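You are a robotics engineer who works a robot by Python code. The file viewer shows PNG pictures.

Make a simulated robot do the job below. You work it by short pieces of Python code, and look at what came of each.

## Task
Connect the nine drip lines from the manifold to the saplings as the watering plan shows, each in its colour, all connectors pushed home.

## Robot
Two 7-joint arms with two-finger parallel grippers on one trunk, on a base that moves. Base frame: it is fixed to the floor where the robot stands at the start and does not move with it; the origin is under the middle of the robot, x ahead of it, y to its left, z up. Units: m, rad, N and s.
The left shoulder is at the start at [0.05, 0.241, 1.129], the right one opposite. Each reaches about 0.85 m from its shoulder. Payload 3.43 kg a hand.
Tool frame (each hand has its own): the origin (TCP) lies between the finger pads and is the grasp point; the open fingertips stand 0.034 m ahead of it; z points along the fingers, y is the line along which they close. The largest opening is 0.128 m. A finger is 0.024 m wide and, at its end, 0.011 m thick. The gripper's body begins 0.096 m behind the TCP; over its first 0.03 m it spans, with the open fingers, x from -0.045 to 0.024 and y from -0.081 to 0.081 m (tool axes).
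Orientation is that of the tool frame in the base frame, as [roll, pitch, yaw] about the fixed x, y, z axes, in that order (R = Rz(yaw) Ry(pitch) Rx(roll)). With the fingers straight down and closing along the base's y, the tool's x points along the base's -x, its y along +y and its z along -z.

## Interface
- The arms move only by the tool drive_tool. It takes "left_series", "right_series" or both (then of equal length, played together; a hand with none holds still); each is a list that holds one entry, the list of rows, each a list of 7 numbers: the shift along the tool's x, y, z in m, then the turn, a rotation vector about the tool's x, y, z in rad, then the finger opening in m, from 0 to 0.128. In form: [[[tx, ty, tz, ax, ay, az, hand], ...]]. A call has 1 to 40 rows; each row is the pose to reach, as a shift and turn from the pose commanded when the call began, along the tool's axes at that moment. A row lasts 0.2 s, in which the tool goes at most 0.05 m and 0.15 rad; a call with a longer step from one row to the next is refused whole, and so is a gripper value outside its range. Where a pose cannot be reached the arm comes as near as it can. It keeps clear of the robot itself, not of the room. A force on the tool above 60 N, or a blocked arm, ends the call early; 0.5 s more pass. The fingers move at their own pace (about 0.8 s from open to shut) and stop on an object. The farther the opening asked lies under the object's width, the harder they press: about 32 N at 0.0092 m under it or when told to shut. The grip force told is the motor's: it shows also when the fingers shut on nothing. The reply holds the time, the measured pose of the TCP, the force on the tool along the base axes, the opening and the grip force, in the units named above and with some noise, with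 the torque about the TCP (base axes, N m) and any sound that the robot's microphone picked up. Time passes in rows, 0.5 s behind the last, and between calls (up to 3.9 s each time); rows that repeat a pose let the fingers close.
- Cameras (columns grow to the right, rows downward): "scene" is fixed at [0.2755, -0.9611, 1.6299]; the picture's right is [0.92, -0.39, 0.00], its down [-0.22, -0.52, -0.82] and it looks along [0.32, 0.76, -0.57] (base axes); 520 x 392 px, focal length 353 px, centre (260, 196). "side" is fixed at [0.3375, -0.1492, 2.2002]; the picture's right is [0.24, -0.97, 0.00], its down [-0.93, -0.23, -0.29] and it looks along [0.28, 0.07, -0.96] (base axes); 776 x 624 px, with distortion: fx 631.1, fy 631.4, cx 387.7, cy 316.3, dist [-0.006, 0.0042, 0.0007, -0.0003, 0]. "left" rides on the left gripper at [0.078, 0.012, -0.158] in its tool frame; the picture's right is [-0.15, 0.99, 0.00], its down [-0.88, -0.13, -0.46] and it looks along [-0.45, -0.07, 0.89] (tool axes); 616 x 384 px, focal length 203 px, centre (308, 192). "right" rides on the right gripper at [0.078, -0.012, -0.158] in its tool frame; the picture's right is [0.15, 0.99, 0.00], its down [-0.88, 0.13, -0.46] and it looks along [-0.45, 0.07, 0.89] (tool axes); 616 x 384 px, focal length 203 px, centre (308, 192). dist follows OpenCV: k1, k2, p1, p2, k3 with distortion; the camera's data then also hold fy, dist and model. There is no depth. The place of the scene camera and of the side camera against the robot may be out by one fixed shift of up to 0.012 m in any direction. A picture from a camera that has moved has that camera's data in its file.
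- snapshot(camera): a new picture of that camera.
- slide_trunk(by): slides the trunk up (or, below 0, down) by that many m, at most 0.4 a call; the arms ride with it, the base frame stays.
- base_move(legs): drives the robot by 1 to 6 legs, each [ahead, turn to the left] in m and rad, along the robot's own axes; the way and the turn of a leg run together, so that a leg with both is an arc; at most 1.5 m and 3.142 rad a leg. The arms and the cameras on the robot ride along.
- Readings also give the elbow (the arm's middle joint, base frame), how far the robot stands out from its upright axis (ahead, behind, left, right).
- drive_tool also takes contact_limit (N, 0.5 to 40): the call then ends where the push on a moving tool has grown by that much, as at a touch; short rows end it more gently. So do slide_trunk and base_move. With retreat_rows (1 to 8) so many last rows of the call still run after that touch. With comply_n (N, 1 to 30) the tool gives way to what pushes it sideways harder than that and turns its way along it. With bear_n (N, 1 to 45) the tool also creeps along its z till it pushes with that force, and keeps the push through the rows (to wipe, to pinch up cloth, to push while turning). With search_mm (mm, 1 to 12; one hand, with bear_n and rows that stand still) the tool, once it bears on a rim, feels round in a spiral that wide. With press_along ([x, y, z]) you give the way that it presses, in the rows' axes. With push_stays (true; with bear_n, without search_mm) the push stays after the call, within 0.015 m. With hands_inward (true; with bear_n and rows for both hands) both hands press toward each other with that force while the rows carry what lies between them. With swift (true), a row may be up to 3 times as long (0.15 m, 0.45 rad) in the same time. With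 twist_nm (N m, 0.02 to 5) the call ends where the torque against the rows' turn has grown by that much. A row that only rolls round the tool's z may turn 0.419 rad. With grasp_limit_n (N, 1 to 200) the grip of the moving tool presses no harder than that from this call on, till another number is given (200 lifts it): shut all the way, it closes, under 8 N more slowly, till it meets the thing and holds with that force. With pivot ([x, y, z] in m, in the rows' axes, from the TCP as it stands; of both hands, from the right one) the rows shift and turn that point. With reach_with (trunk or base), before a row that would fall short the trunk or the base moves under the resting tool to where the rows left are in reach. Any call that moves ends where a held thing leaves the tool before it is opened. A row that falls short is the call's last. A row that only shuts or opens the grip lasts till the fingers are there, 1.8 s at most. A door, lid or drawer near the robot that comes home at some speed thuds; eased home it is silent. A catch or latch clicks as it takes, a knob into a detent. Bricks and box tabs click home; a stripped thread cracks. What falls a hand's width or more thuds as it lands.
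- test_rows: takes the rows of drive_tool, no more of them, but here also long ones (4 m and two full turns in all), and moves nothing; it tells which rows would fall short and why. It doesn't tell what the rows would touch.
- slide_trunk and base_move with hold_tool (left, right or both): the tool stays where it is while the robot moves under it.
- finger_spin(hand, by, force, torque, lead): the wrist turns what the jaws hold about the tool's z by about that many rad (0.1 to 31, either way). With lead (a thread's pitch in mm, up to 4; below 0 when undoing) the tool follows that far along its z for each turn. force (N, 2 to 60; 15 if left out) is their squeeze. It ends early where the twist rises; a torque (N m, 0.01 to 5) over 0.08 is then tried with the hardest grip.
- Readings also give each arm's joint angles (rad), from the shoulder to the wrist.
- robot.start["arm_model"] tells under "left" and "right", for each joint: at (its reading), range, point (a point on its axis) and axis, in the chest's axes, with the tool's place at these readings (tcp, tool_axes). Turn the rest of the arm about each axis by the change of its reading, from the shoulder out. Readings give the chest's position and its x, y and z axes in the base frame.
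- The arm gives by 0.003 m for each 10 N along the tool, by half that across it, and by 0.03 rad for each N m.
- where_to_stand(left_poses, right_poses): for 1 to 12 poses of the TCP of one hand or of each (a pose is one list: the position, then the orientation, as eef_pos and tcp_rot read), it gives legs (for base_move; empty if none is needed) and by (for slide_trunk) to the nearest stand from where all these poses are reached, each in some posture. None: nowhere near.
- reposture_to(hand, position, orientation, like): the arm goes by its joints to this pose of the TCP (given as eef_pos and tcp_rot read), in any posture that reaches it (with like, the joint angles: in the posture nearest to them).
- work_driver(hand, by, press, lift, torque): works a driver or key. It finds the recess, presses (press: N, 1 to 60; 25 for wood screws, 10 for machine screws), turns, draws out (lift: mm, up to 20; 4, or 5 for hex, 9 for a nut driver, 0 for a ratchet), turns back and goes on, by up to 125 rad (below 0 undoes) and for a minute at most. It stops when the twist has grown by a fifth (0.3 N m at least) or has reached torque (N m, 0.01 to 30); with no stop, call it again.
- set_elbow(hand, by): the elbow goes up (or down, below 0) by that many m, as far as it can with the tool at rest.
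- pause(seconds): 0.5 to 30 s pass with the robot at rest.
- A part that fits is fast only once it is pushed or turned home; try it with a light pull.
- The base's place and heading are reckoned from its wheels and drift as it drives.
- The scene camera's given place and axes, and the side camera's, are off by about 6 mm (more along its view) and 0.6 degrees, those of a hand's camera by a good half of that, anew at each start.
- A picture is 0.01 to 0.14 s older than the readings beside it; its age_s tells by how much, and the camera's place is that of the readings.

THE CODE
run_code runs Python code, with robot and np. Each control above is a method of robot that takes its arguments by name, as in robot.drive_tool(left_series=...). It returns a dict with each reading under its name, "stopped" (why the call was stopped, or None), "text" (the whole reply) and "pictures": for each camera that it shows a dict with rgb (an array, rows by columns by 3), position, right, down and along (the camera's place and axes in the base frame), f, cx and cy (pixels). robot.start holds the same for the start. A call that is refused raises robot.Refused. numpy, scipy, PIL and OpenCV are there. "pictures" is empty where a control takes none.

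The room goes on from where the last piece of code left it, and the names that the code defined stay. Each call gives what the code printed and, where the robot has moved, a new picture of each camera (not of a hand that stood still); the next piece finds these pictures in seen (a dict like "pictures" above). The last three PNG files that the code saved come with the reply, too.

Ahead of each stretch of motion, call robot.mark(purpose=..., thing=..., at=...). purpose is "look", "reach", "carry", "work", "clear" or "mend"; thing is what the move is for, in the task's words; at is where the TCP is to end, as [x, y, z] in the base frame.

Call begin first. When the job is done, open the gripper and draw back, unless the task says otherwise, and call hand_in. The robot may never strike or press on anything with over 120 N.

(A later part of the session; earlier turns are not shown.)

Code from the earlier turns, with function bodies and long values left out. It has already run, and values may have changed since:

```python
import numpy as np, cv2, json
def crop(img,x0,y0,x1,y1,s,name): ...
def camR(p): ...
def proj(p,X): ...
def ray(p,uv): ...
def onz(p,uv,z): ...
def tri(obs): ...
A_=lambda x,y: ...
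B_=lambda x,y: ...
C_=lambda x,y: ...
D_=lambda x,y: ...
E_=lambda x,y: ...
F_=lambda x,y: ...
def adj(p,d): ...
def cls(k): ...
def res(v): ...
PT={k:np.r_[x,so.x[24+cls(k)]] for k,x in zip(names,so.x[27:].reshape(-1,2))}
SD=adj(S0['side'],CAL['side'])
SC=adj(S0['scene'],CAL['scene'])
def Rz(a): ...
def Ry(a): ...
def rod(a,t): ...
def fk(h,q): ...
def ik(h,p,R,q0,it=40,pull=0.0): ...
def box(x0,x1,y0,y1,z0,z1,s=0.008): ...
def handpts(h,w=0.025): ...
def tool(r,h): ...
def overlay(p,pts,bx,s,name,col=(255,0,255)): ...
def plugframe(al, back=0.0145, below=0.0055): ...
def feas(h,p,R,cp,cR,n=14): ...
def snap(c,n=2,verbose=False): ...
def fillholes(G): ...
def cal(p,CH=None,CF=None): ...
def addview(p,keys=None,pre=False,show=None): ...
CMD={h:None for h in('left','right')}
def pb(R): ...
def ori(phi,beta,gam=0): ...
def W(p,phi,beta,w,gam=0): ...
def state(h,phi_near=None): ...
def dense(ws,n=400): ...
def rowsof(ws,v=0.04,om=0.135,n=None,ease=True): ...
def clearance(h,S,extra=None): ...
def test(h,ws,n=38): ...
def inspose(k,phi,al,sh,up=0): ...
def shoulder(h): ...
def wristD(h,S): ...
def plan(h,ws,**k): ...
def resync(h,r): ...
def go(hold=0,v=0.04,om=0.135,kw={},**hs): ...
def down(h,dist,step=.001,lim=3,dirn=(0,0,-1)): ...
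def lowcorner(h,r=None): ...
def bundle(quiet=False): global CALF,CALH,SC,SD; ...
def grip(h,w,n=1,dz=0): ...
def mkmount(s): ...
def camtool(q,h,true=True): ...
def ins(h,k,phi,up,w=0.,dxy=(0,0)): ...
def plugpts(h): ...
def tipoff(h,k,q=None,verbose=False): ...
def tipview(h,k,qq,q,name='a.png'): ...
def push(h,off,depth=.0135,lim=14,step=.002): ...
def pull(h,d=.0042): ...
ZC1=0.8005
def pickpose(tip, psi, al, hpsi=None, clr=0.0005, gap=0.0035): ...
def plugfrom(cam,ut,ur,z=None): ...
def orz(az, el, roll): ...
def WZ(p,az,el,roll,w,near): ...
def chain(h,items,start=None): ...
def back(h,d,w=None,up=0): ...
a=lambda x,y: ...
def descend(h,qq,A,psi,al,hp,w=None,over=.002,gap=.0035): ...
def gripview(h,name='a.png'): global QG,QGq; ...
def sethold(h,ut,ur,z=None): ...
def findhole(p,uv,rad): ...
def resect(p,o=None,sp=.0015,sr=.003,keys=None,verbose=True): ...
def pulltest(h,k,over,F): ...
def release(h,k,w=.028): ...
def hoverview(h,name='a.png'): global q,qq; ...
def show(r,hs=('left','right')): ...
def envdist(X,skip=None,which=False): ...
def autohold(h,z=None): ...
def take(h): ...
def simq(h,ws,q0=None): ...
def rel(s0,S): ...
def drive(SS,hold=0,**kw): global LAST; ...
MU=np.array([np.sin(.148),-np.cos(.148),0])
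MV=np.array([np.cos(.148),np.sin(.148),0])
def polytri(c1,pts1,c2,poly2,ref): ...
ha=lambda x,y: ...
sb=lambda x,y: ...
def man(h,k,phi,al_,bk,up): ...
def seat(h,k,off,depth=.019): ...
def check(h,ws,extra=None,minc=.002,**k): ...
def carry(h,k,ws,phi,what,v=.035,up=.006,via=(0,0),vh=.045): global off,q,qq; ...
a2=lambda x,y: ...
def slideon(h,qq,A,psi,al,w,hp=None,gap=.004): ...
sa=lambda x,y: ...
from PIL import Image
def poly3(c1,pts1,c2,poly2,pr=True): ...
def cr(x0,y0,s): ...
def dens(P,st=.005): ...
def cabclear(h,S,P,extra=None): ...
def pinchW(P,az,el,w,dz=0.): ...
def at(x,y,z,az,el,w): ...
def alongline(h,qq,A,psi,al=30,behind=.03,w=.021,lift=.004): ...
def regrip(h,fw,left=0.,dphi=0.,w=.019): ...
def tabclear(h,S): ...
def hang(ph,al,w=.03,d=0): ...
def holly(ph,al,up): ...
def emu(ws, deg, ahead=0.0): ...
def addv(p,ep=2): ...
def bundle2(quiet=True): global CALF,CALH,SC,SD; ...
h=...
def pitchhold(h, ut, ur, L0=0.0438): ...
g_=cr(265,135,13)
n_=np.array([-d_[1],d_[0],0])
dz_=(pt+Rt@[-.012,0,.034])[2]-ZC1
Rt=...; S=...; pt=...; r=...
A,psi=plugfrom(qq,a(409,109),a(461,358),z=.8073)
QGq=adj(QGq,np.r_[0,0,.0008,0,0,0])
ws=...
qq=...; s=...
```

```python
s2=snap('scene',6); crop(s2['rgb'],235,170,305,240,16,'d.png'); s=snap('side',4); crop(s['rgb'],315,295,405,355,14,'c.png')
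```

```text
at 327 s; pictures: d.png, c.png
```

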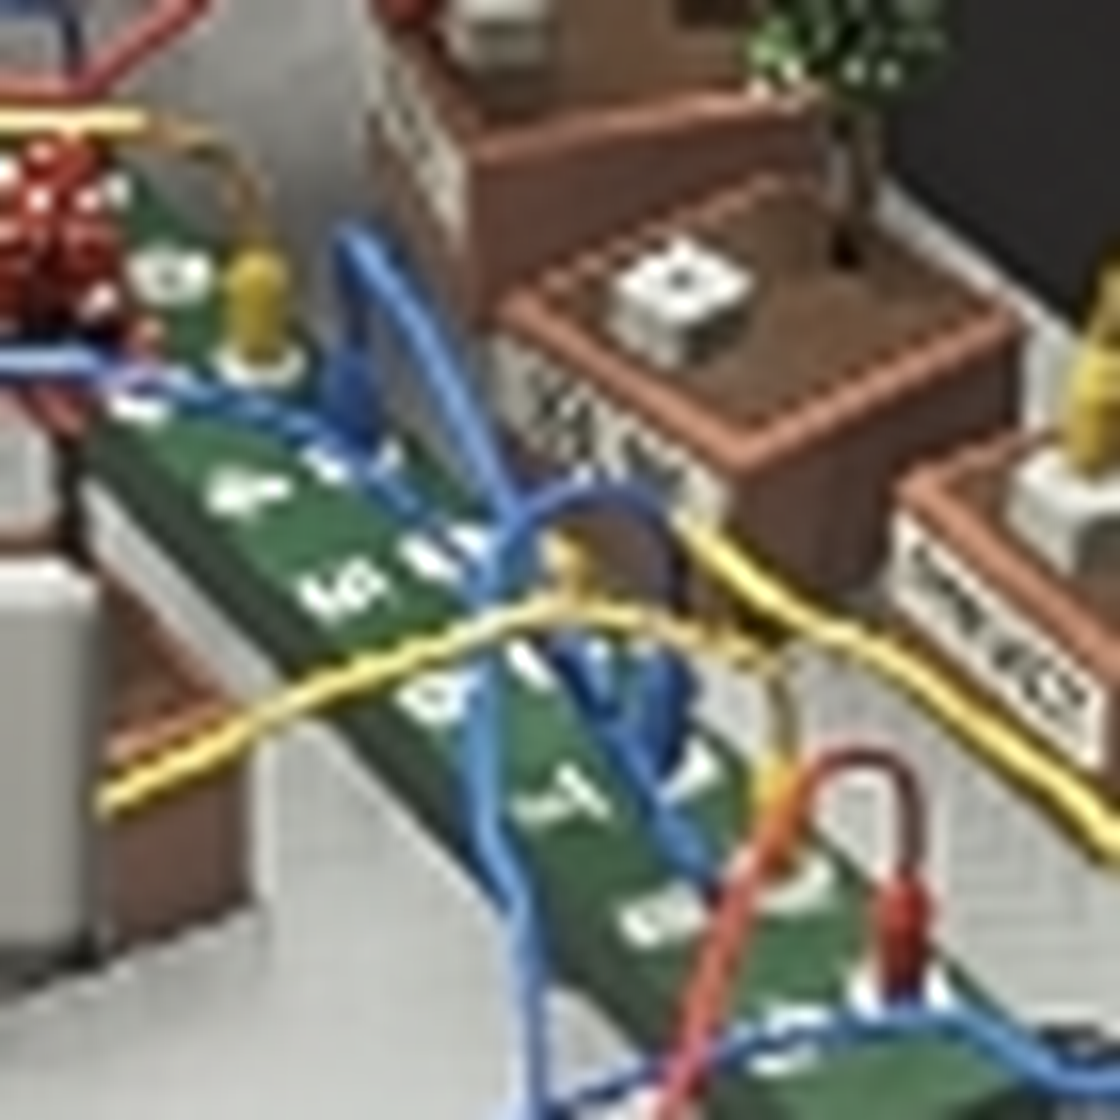

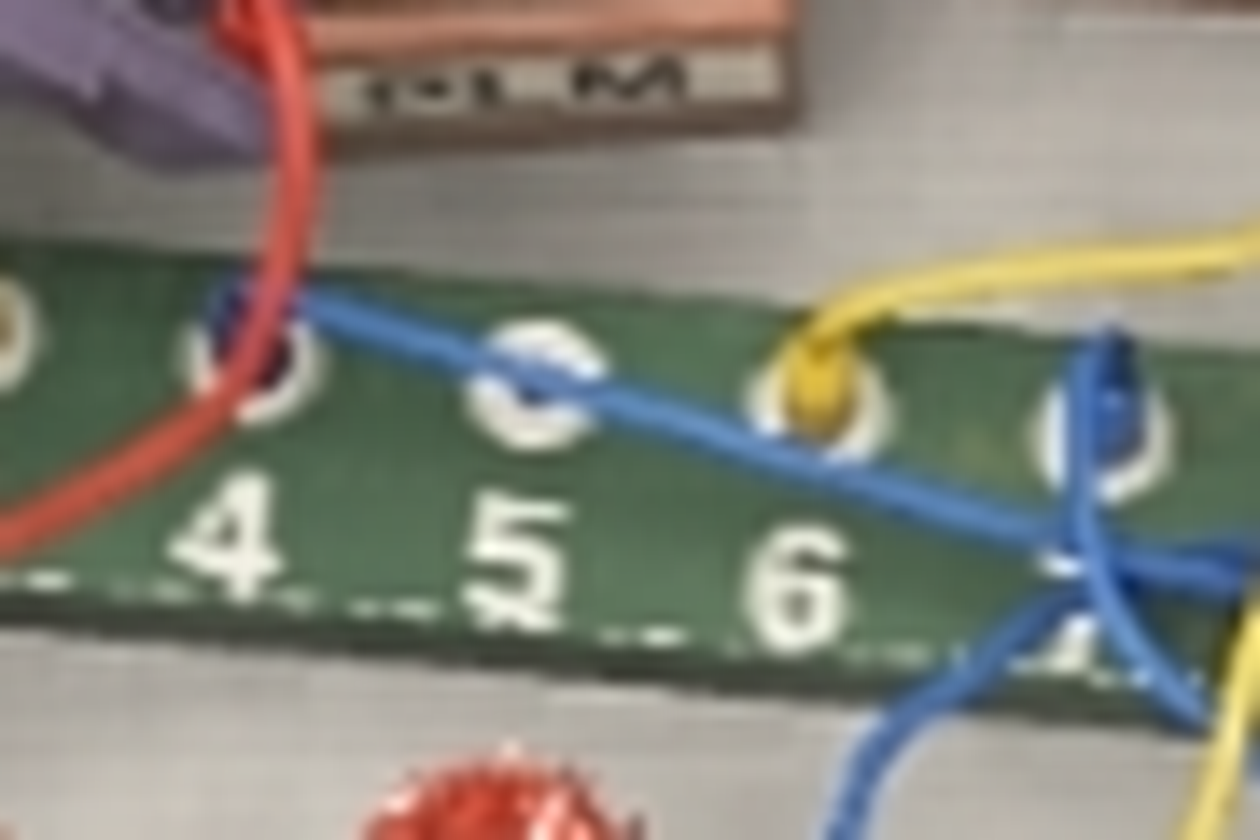

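```python
c_=cr(315,295,14); d_=cr(235,170,16)
B4=poly3(SD,[c_(*u) for u in[(330,310),(430,345),(535,378),(680,420),(820,465),(950,510)]],SC,[d_(*u) for u in[(350,235),(380,275),(420,330),(465,420),(505,505),(560,620),(620,730)]],pr=False)
for X in B4: e=X-PT['o5']; print(round(e@MU*1000),round(e@MV*1000),round(e[2]*1000))
SKIP='o5'
for bk,up in((25,120),(25,90),(22,70),(18,55),(12,45),(6,36),(0,25),(0,6),(0,-11)):
    x=man(h,'o5',-82,0,bk,up); print(bk,up,clearance(h,[x],plugpts(h))[:2],cabclear(h,[x],B4))
SKIP=None
```

```text
-26 -14 79
-9 -20 86
7 -25 89
30 -30 92
52 -34 89
72 -38 84
25 120 (0.0537, 'c_elm') [(54, 'fing')]
25 90 (0.0473, 'c_elm') [(31, 'fing')]
22 70 (0.0368, 's_elm') [(21, 'fing')]
18 55 (0.0275, 's_elm') [(15, 'fing')]
12 45 (0.0282, 's_elm') [(8, 'fing')]
6 36 (0.0267, 'plug_o4') [(2, 'fing')]
0 25 (0.0214, 'plug_o4') [(3, 'fing')]
0 6 (0.01, 'plug_o4') [(2, 'fing')]
0 -11 (0.0021, 'plug_o4') [(4, 'fing')]
at 327 s; pictures: none, as the robot has not moved
```

```python
SKIP='o5'; ph=-85
ws=chain(h,[man(h,'o5',ph,-8,22,100),man(h,'o5',ph,0,24,62),man(h,'o5',ph,0,18,36),man(h,'o5',ph,0,6,20),man(h,'o5',ph,0,1.5,7)])
if check(h,ws,extra=plugpts(h)):
    go(left=ws,v=.018); off,qq,q=tipoff(h,'o5'); tipview(h,'o5',qq,q); crop(q['rgb'],200,60,420,250,6,'b.png')
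SKIP=None
```

```text
left rows 6 wristD [0.404, 0.43] clear (0.0098, 'plug_o4', 4) | every row is in reach
t 328.9 left [0.7081 0.0542 0.8842] [-84.7  31.1  -0.3] F [-1.0, -1.2, 1.6] w 0.0116 q [1.04, 1.06, -1.26, 1.74, -1.56, 0.98, 2.57]
tip - hole [1.5 2.1 6.7] holes seen ['o5', 'elm'] lean [-84.7  31.1  -0.3]
at 329 s; pictures: scene, left, side, a.png, b.png
```

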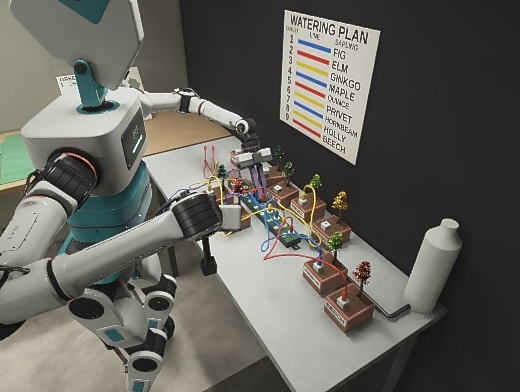

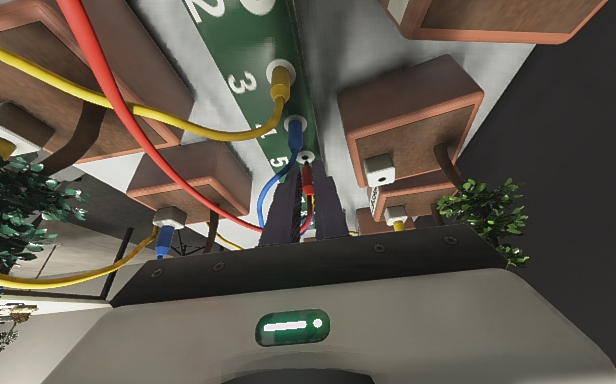

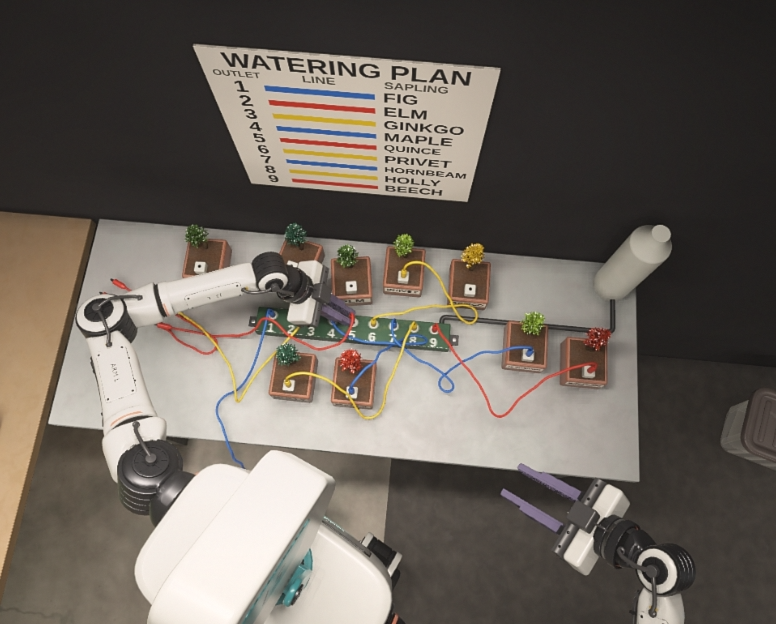

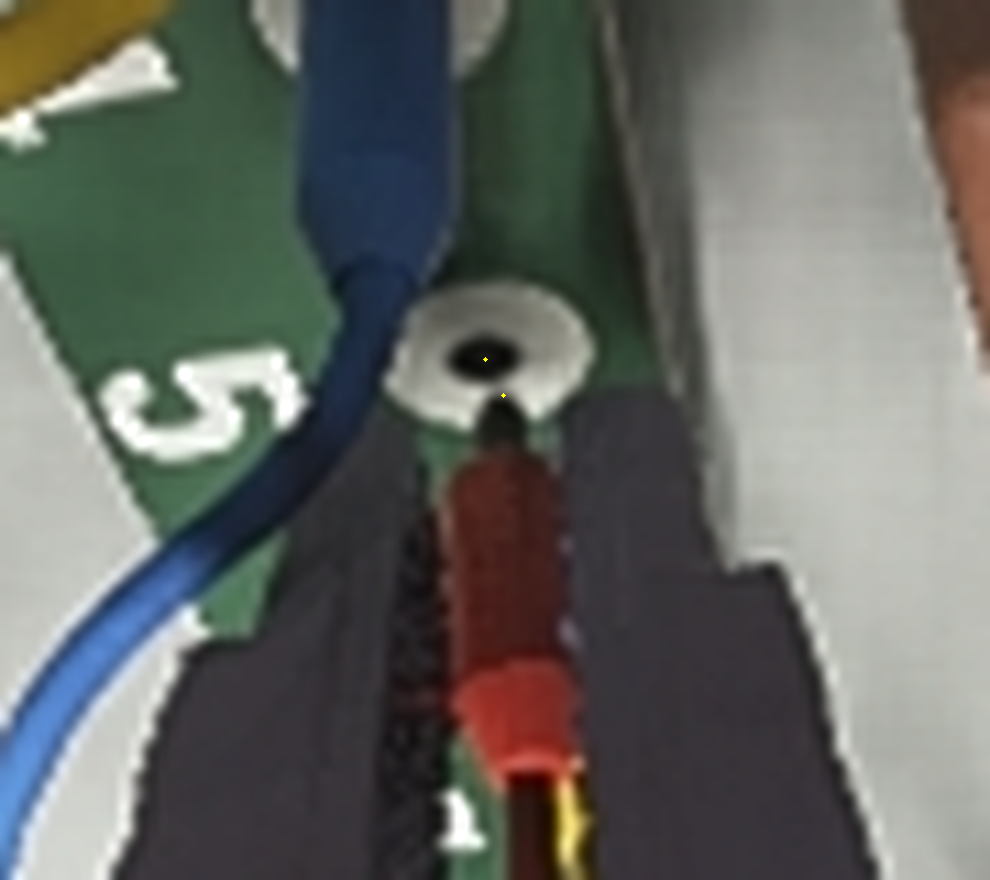

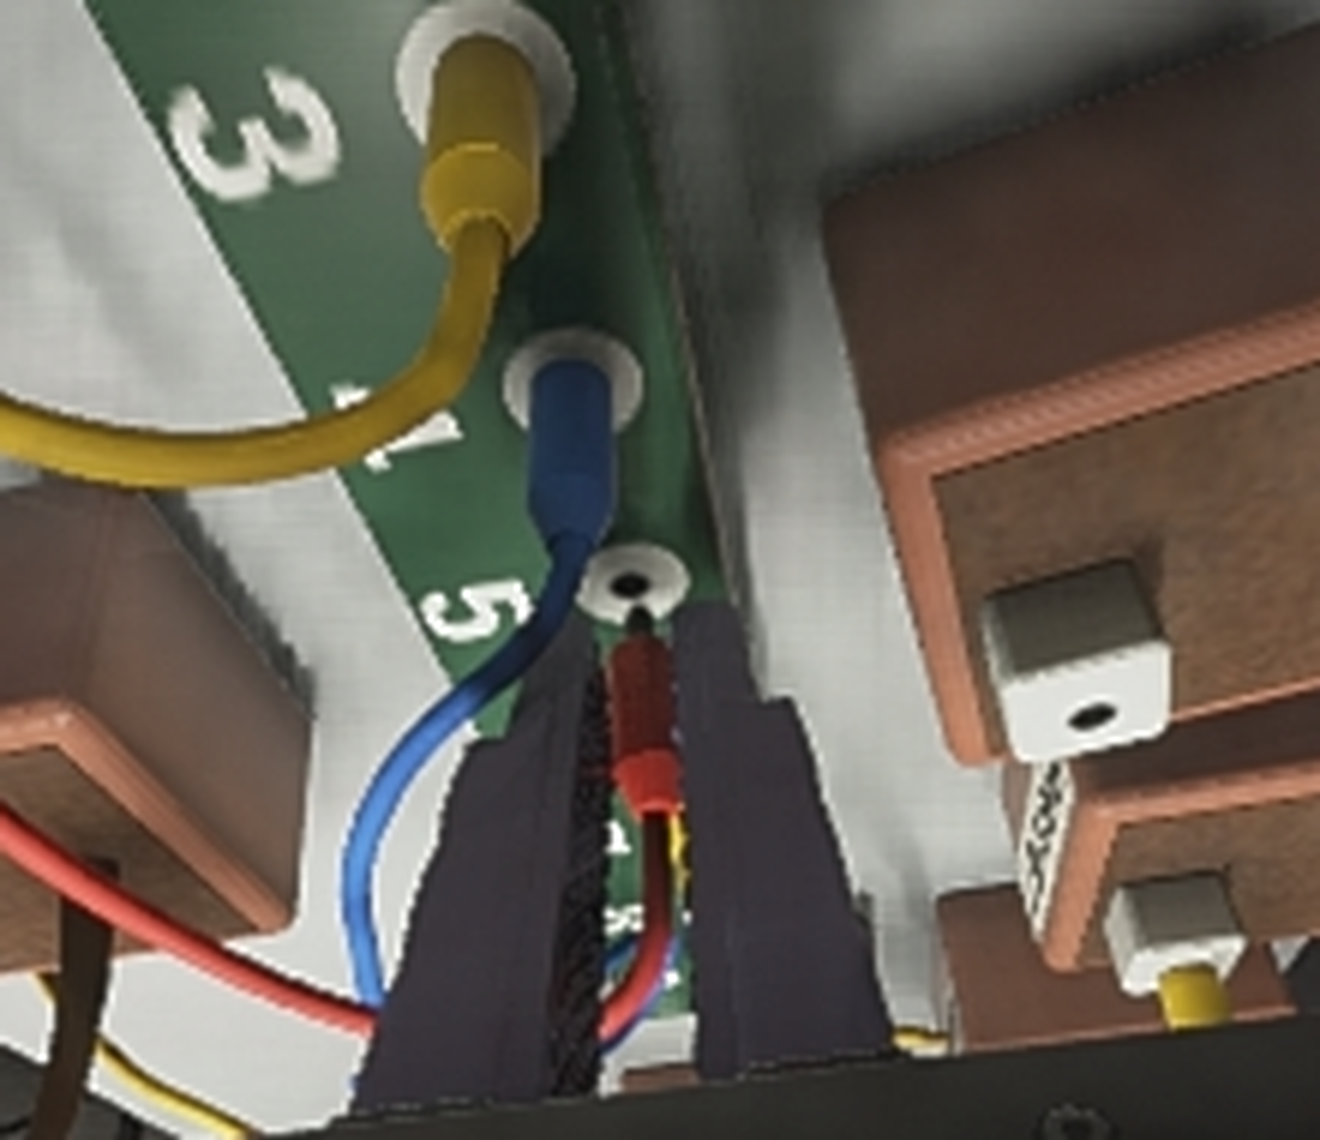

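```python
SKIP='o5'; ok=seat(h,'o5',off); SKIP=None; print(ok); crop(q['rgb'],200,60,420,250,6,'b.png'); q=snap(h); crop(q['rgb'],200,60,420,250,6,'b.png')
```

```text
t 331.9 left [0.7062 0.0524 0.8665] [-84.6  31.5  -0.3] F [-3.8, 1.8, 13.0] w 0.0116 q [1.0, 1.04, -1.27, 1.72, -1.57, 0.94, 2.54]
   {'heard': 'snap'}
tip - hole [  0.6  -0.4 -11.8] holes seen ['elm'] lean [-84.7  31.6  -0.3]
t 332.8 left [0.7063 0.0519 0.8669] [-84.5  30.8  -0.5] F [-0.58, -0.67, -2.47] w 0.0116 q [1.01, 1.04, -1.27, 1.72, -1.58, 0.96, 2.56]
tip - hole [  0.6  -0.1 -11.8] holes seen ['elm'] lean [-84.6  30.8  -0.5]
heard snap holds True
True
at 333 s; pictures: scene, left, side, b.png
```

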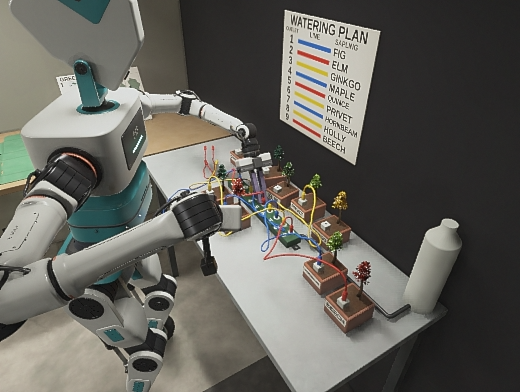

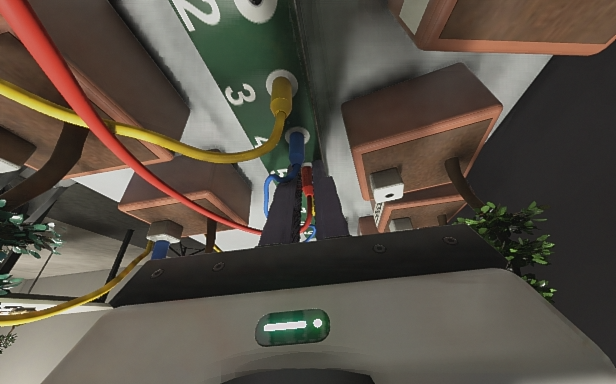

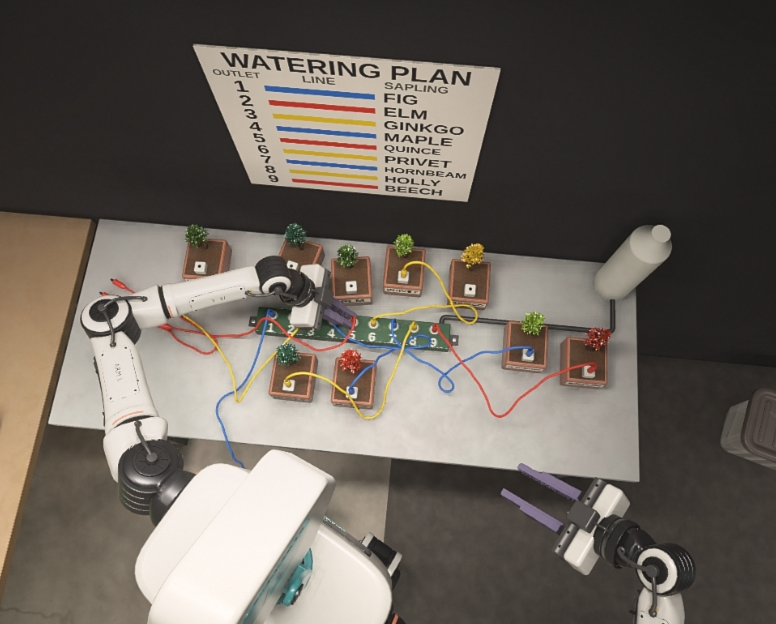

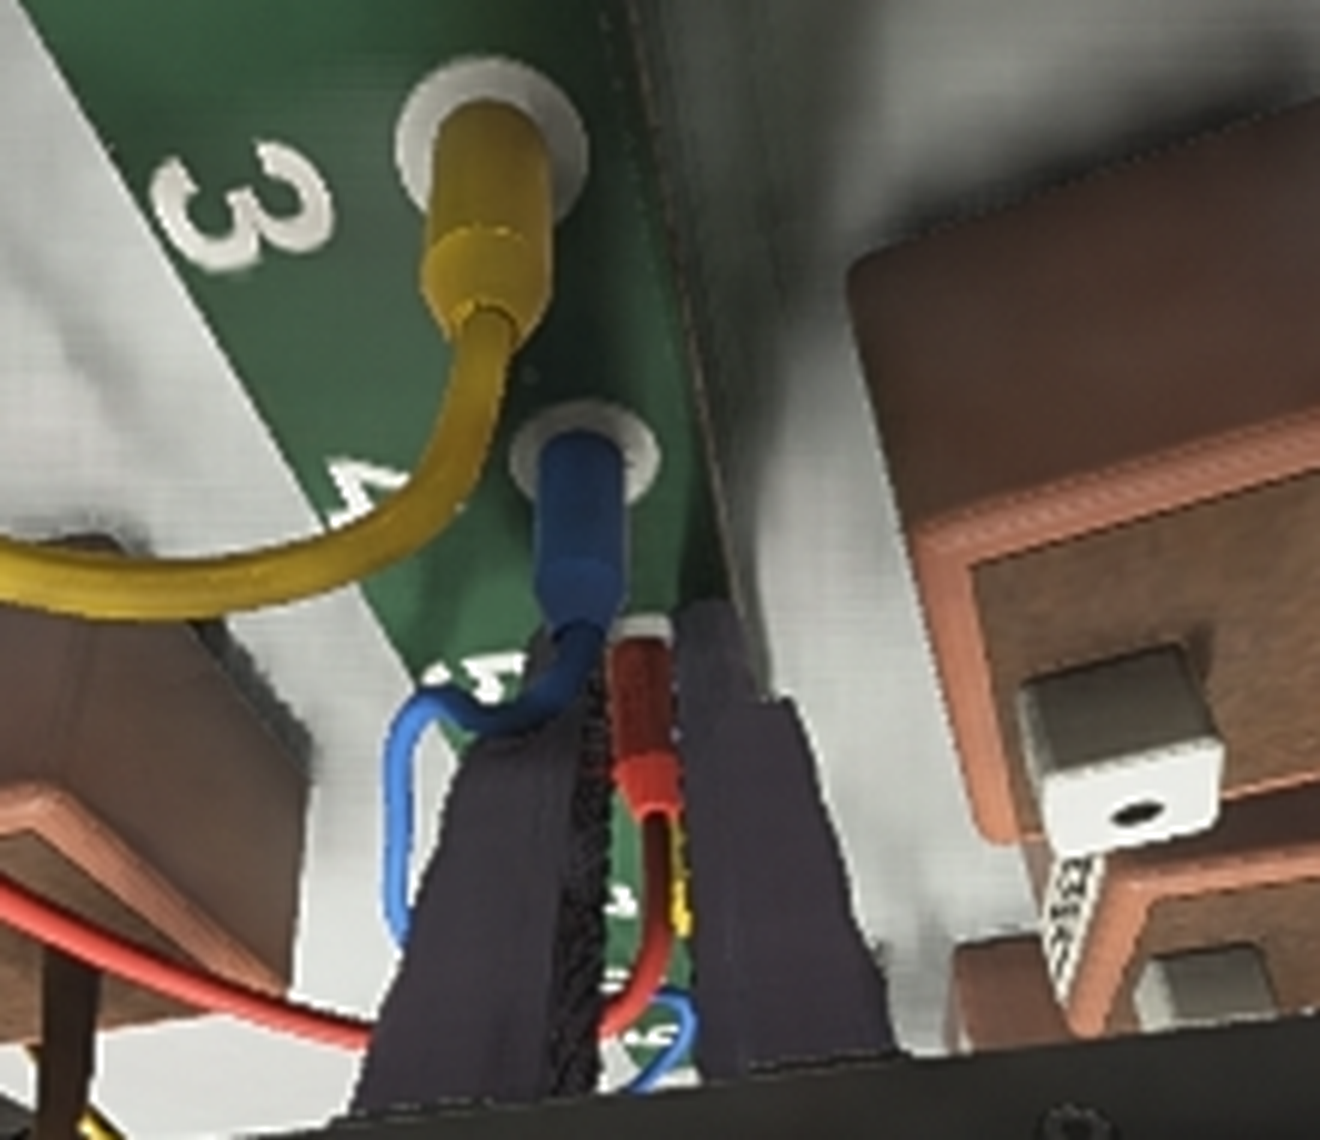

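```python
ws=chain(h,[back(h,.03,w=.021,up=.006),W([.70,.10,.99],-86,27,.021),W([.675,.22,1.04],-100,8,.024),W([.635,.35,.98],-120,-22,.026),W([.625,.39,.915],-126,-40,.026)])
SKIP='o5'; okc=check(h,ws); SKIP=None
if okc:
    release(h,'o5',w=.021); robot.mark(purpose='reach',thing='free connector of the yellow line',at=[.64,.41,.83])
    go(left=ws); hoverview(h); crop(q['rgb'],130,20,490,270,4,'b.png'); s=snap('side',3); crop(s['rgb'],60,240,420,480,4,'c.png')
```

```text
left rows 16 wristD [0.27, 0.421] clear (0.0122, 'plug_o4', 0) | every row is in reach
released 0.0205 [0.1, 0.5, 1.5] None
t 337.5 left [0.6255 0.3922 0.9166] [-126.4  -39.9   -0.4] F [-1.3, 0.2, 0.1] w 0.0259 q [0.95, 1.63, -1.43, 2.36, -2.5, 1.6, 2.18]
holes ['quince', 'fig']
at 337 s; pictures: scene, left, side, a.png, b.png, c.png
```

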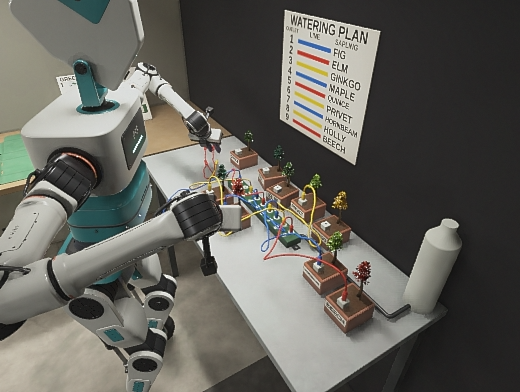

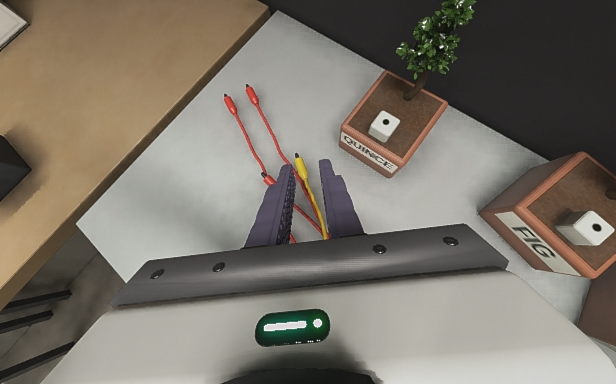

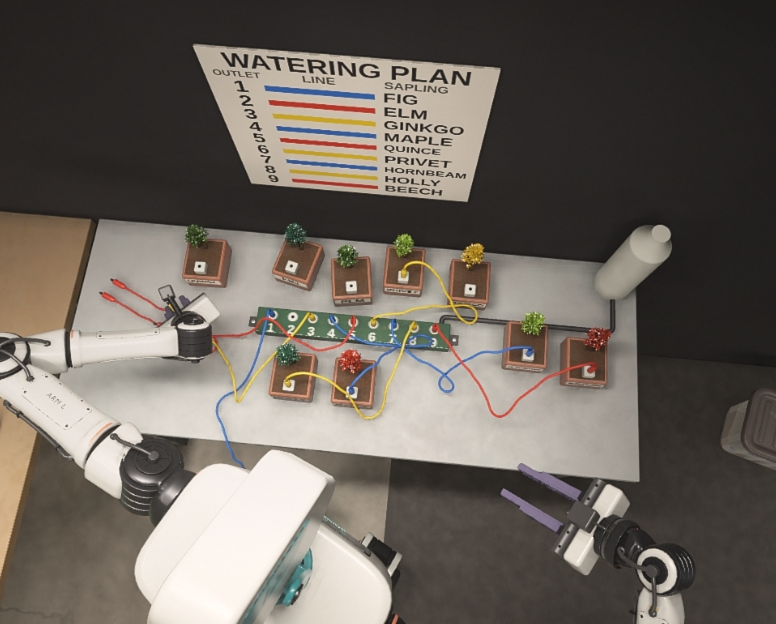

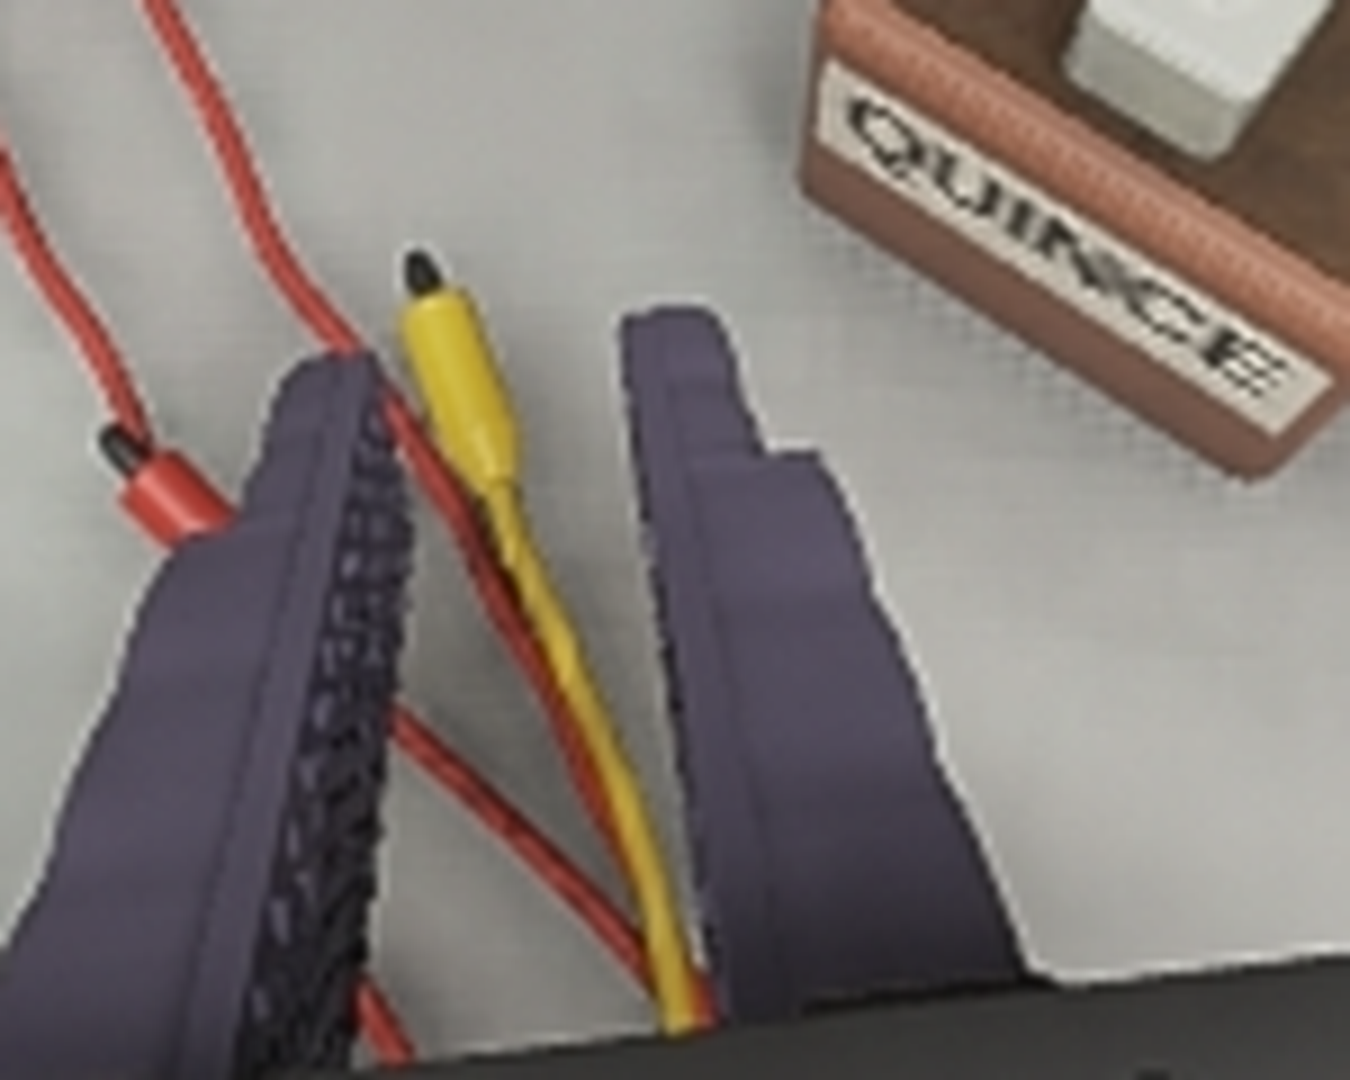

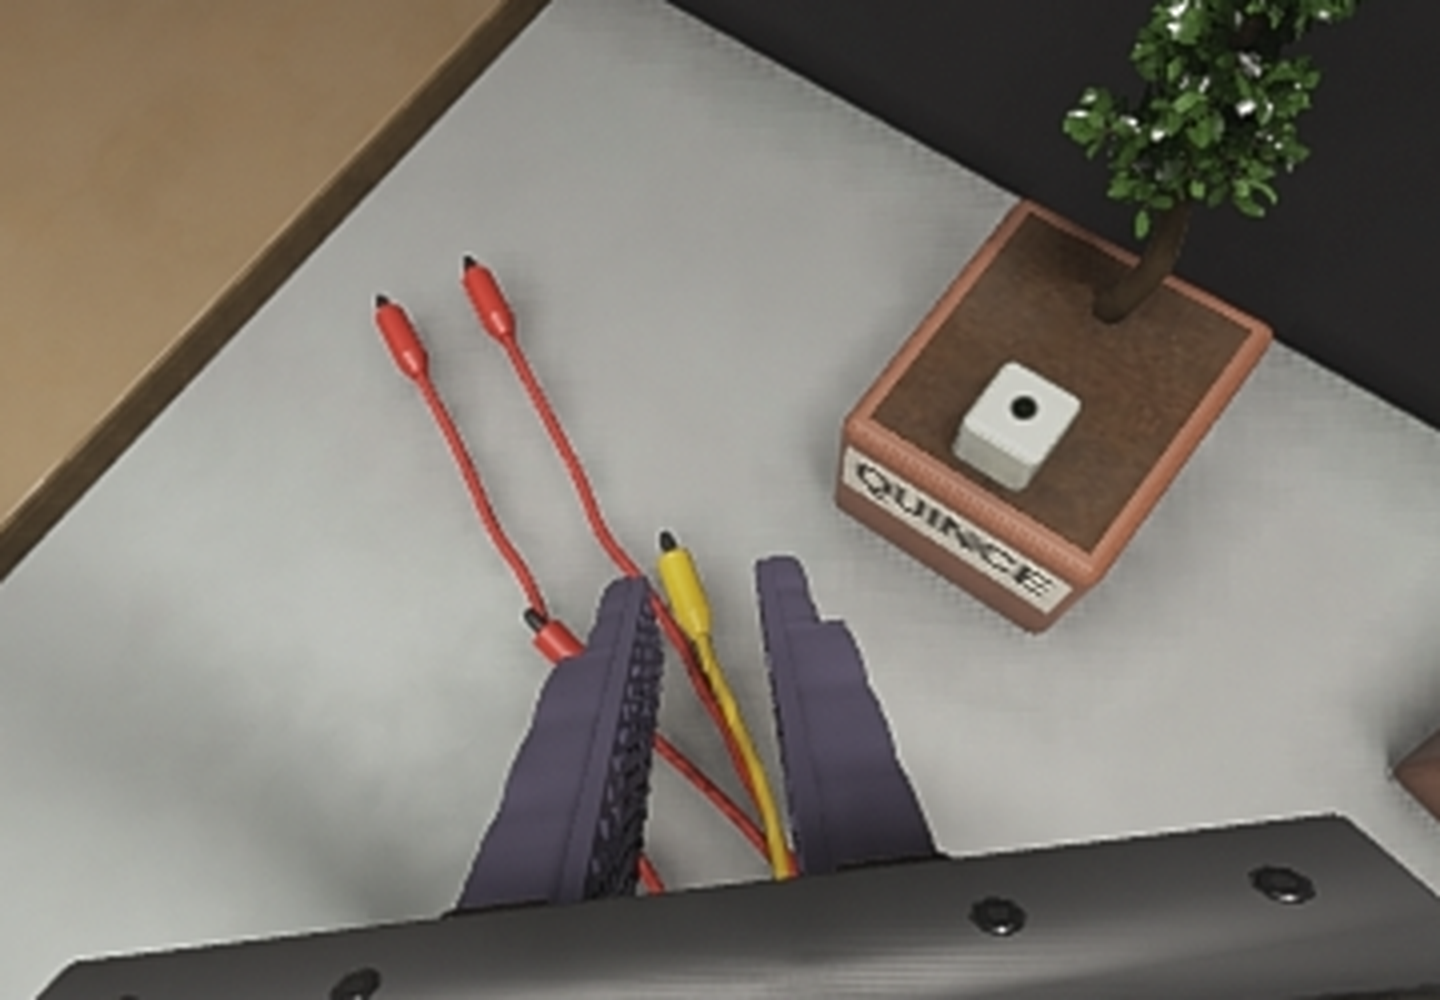

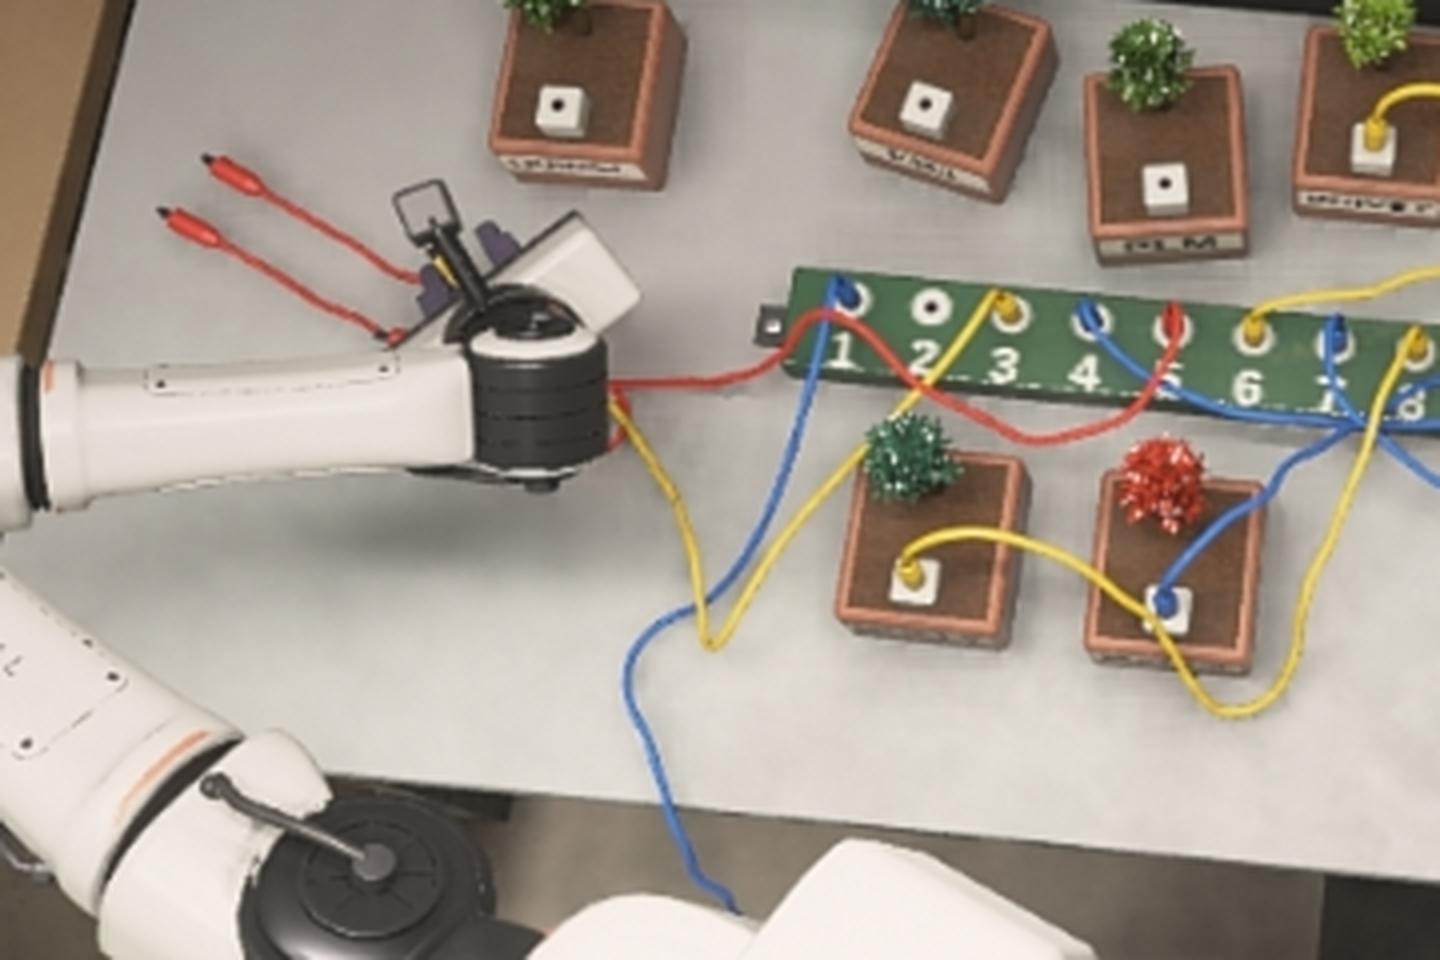

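```python
A,psi=plugfrom(qq,a(414,251),a(500,488))
RL=np.array([onz(qq,a(*u),.8045) for u in[(255,220),(300,300),(345,345),(400,420),(465,520),(520,640),(600,810)]]); 
dd_=np.array([np.cos(np.radians(psi)),np.sin(np.radians(psi)),0]); nn=np.array([-dd_[1],dd_[0],0]); print(np.round(np.c_[(RL-A)@dd_,(RL-A)@nn]*1000))
print(onz(qq,a(105,425),.808))
for hp,al in((psi,32),(psi-6,32),(psi-6,36)):
    p,R,sh,dd=pickpose(A-nn*.016,psi-6,al,hp); x=W(p,hp-180,al-90,.02); x0=x.copy(); x0[:3]+=nn*.016+[0,0,.02]
    ws=chain(h,[x0,x]); check(h,ws); print(np.round(simq(h,ws)[-1],2))
```

```text
plug [0.6585 0.4679 0.8076] 66.7 len 0.0439
[[ 17.  23.]
 [  0.  21.]
 [-10.  16.]
 [-26.  12.]
 [-45.   7.]
 [-67.   5.]
 [-97.   3.]]
[0.6018 0.4813 0.808 ]
left rows 6 wristD [0.273, 0.376] clear (0.0132, 'c_holly', 4) | every row is in reach
[ 0.82  1.24 -1.59  1.95 -2.77  1.81  2.51  0.  ]
left rows 6 wristD [0.272, 0.361] clear (0.0256, 'c_holly', 4) | every row is in reach
[ 0.82  1.28 -1.65  2.01 -2.86  1.76  2.49  0.  ]
left rows 5 wristD [0.275, 0.355] clear (0.0259, 'p_quince', 3) | every row is in reach
[ 0.8   1.33 -1.59  2.03 -2.81  1.69  2.45  0.  ]
at 337 s; pictures: scene, side
```

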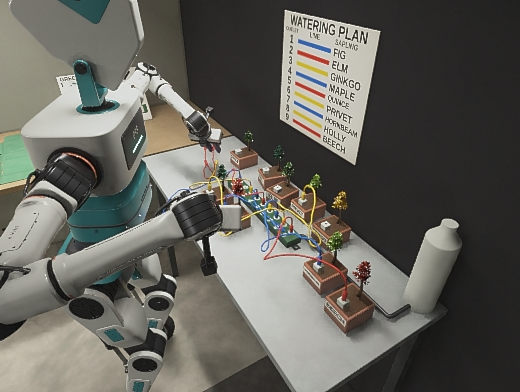

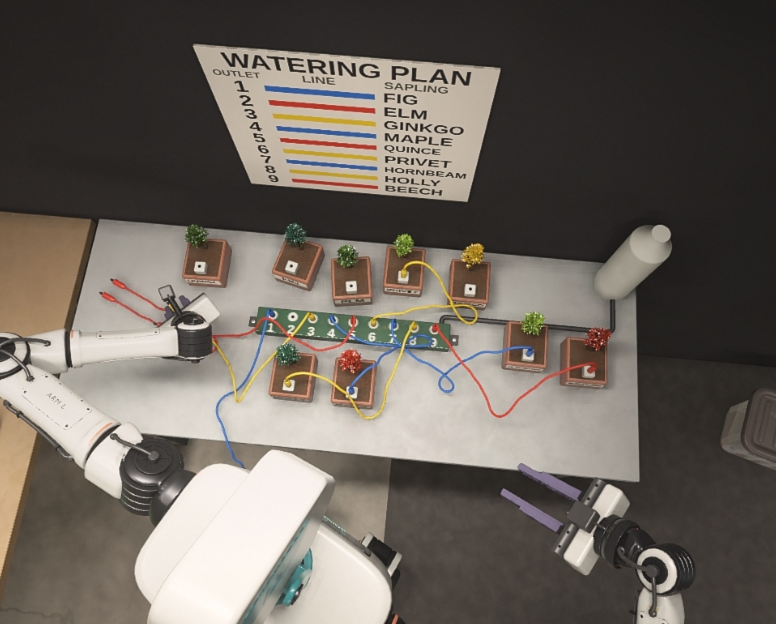

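```python
hp,al=64,34; p,R,sh,dd=pickpose(A,psi,al,hp); pt,Rt=camtool(qq,h); dlt=state(h)[:3]-pt
x=W(p+dlt+[0,0,.018],hp-180,al-90,.024); xm=W([.63,.41,.875],hp-182,-50,.024)
ws=chain(h,[xm,x])
if check(h,ws): go(left=ws); hoverview(h); pt,Rt=camtool(qq,h); print('corner',pt+Rt@[-.012,0,.034])
```

```text
left rows 5 wristD [0.275, 0.346] clear (0.0269, 'c_holly', 3) | every row is in reach
t 338.9 left [0.6413 0.4235 0.8454] [-116.4  -56.1   -0.1] F [0.0, 0.2, -0.4] w 0.0249 q [0.88, 1.34, -1.66, 2.06, -2.78, 1.78, 2.49]
holes ['quince']
corner [0.6499 0.4426 0.8161]
at 339 s; pictures: scene, left, side, a.png
```

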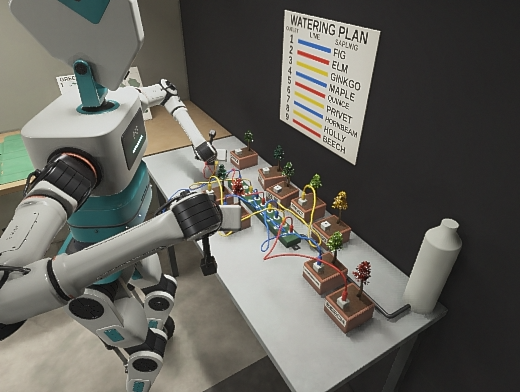

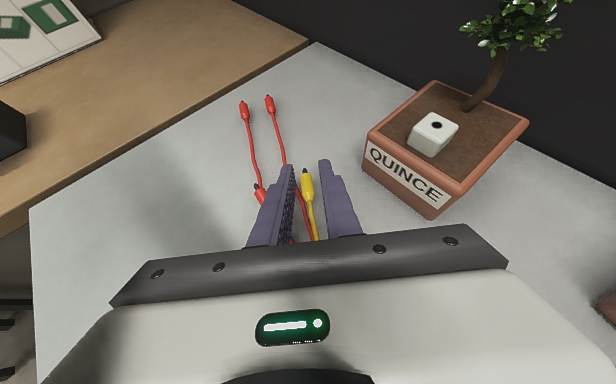

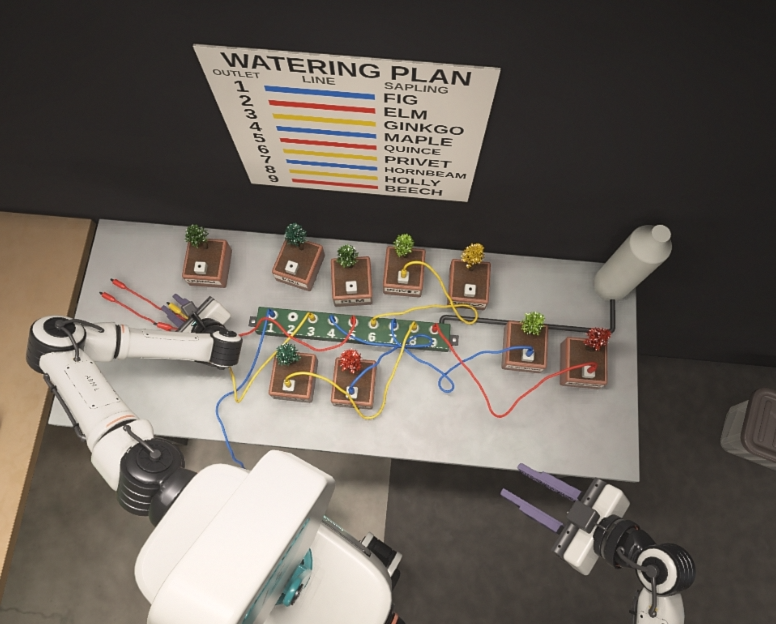

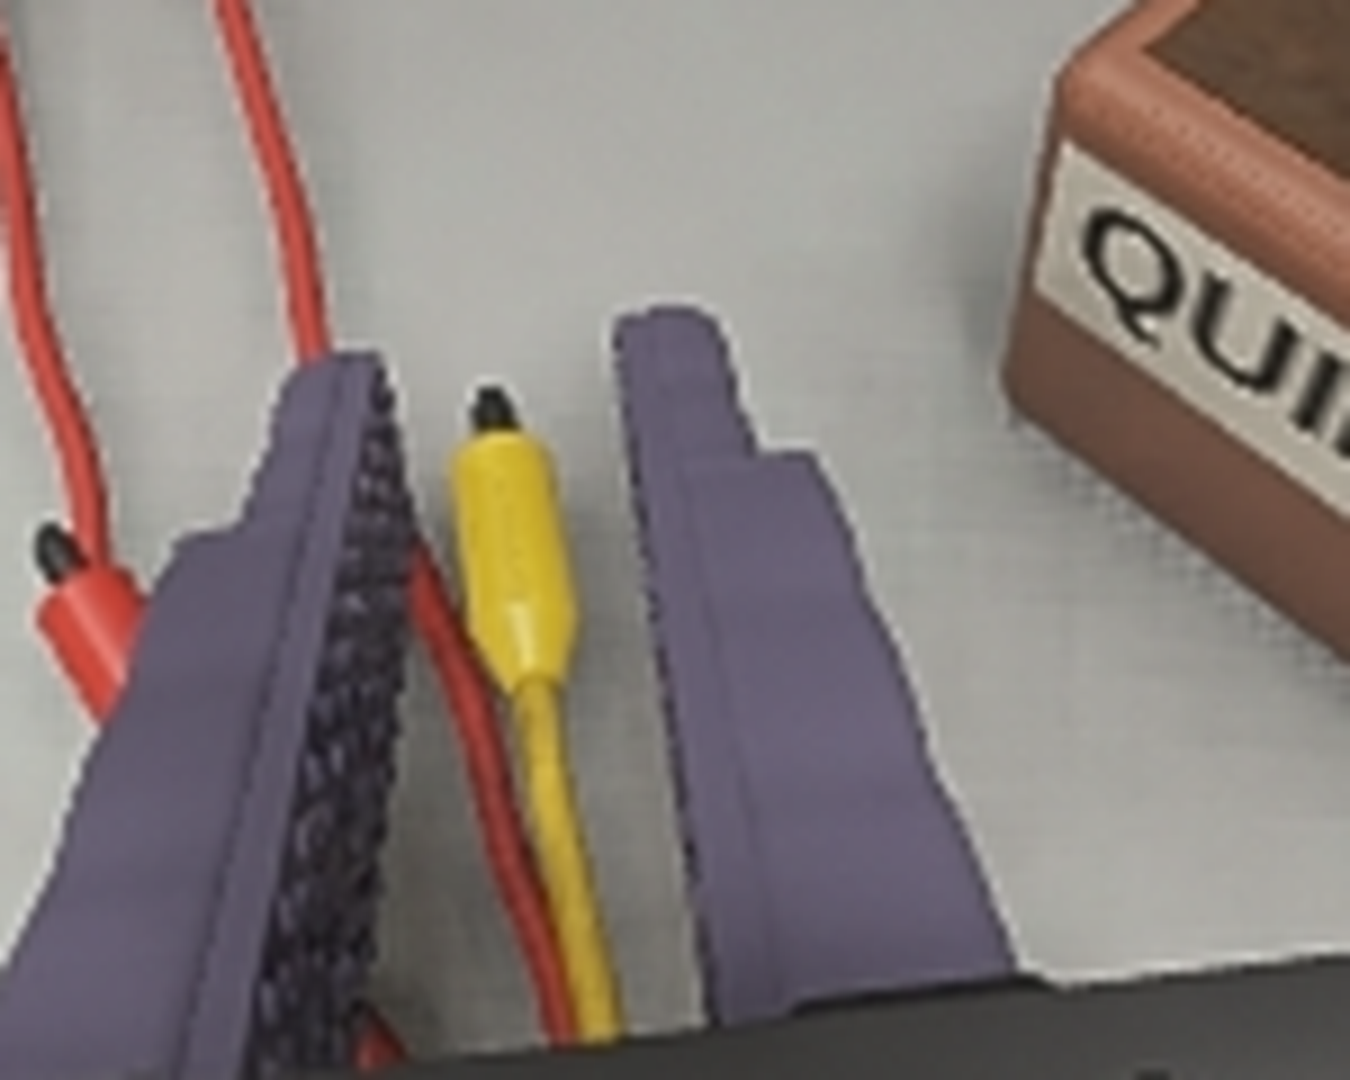

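```python
A,psi=plugfrom(qq,a(490,386),a(537,682)); print(Rt.T@(A-pt))
p,R,sh,dd=pickpose(A,psi,al,hp,gap=.0045); s=state(h); d_=np.array([np.cos(np.radians(hp)),np.sin(np.radians(hp)),0]); n_=np.array([-d_[1],d_[0],0])
t=s.copy(); t[:3]+=p-pt+n_*.0013; t[2]+=.0048; t[6]=.022
S=[s+(t-s)*f for f in(.35,.7,.9,1)]+[t-np.r_[n_*d,0,0,0,0] for d in(.003,.007,.011,.0148)]
r=drive({h:np.array(S)},contact_limit=3); show(r,[h]); hoverview(h); pt,Rt=camtool(qq,h); print('corner',pt+Rt@[-.012,0,.034])
```

```text
plug [0.6591 0.4683 0.8076] 66.9 len 0.0436
[-0.0039 -0.0031  0.0613]
t 341.0 left [0.6497 0.4198 0.835 ] [-115.9  -56.3   -0.3] F [0.0, -0.9, -0.6] w 0.0219 q [0.87, 1.29, -1.65, 2.0, -2.77, 1.77, 2.49]
holes ['quince']
corner [0.6596 0.4384 0.8065]
at 341 s; pictures: scene, left, side, a.png
```

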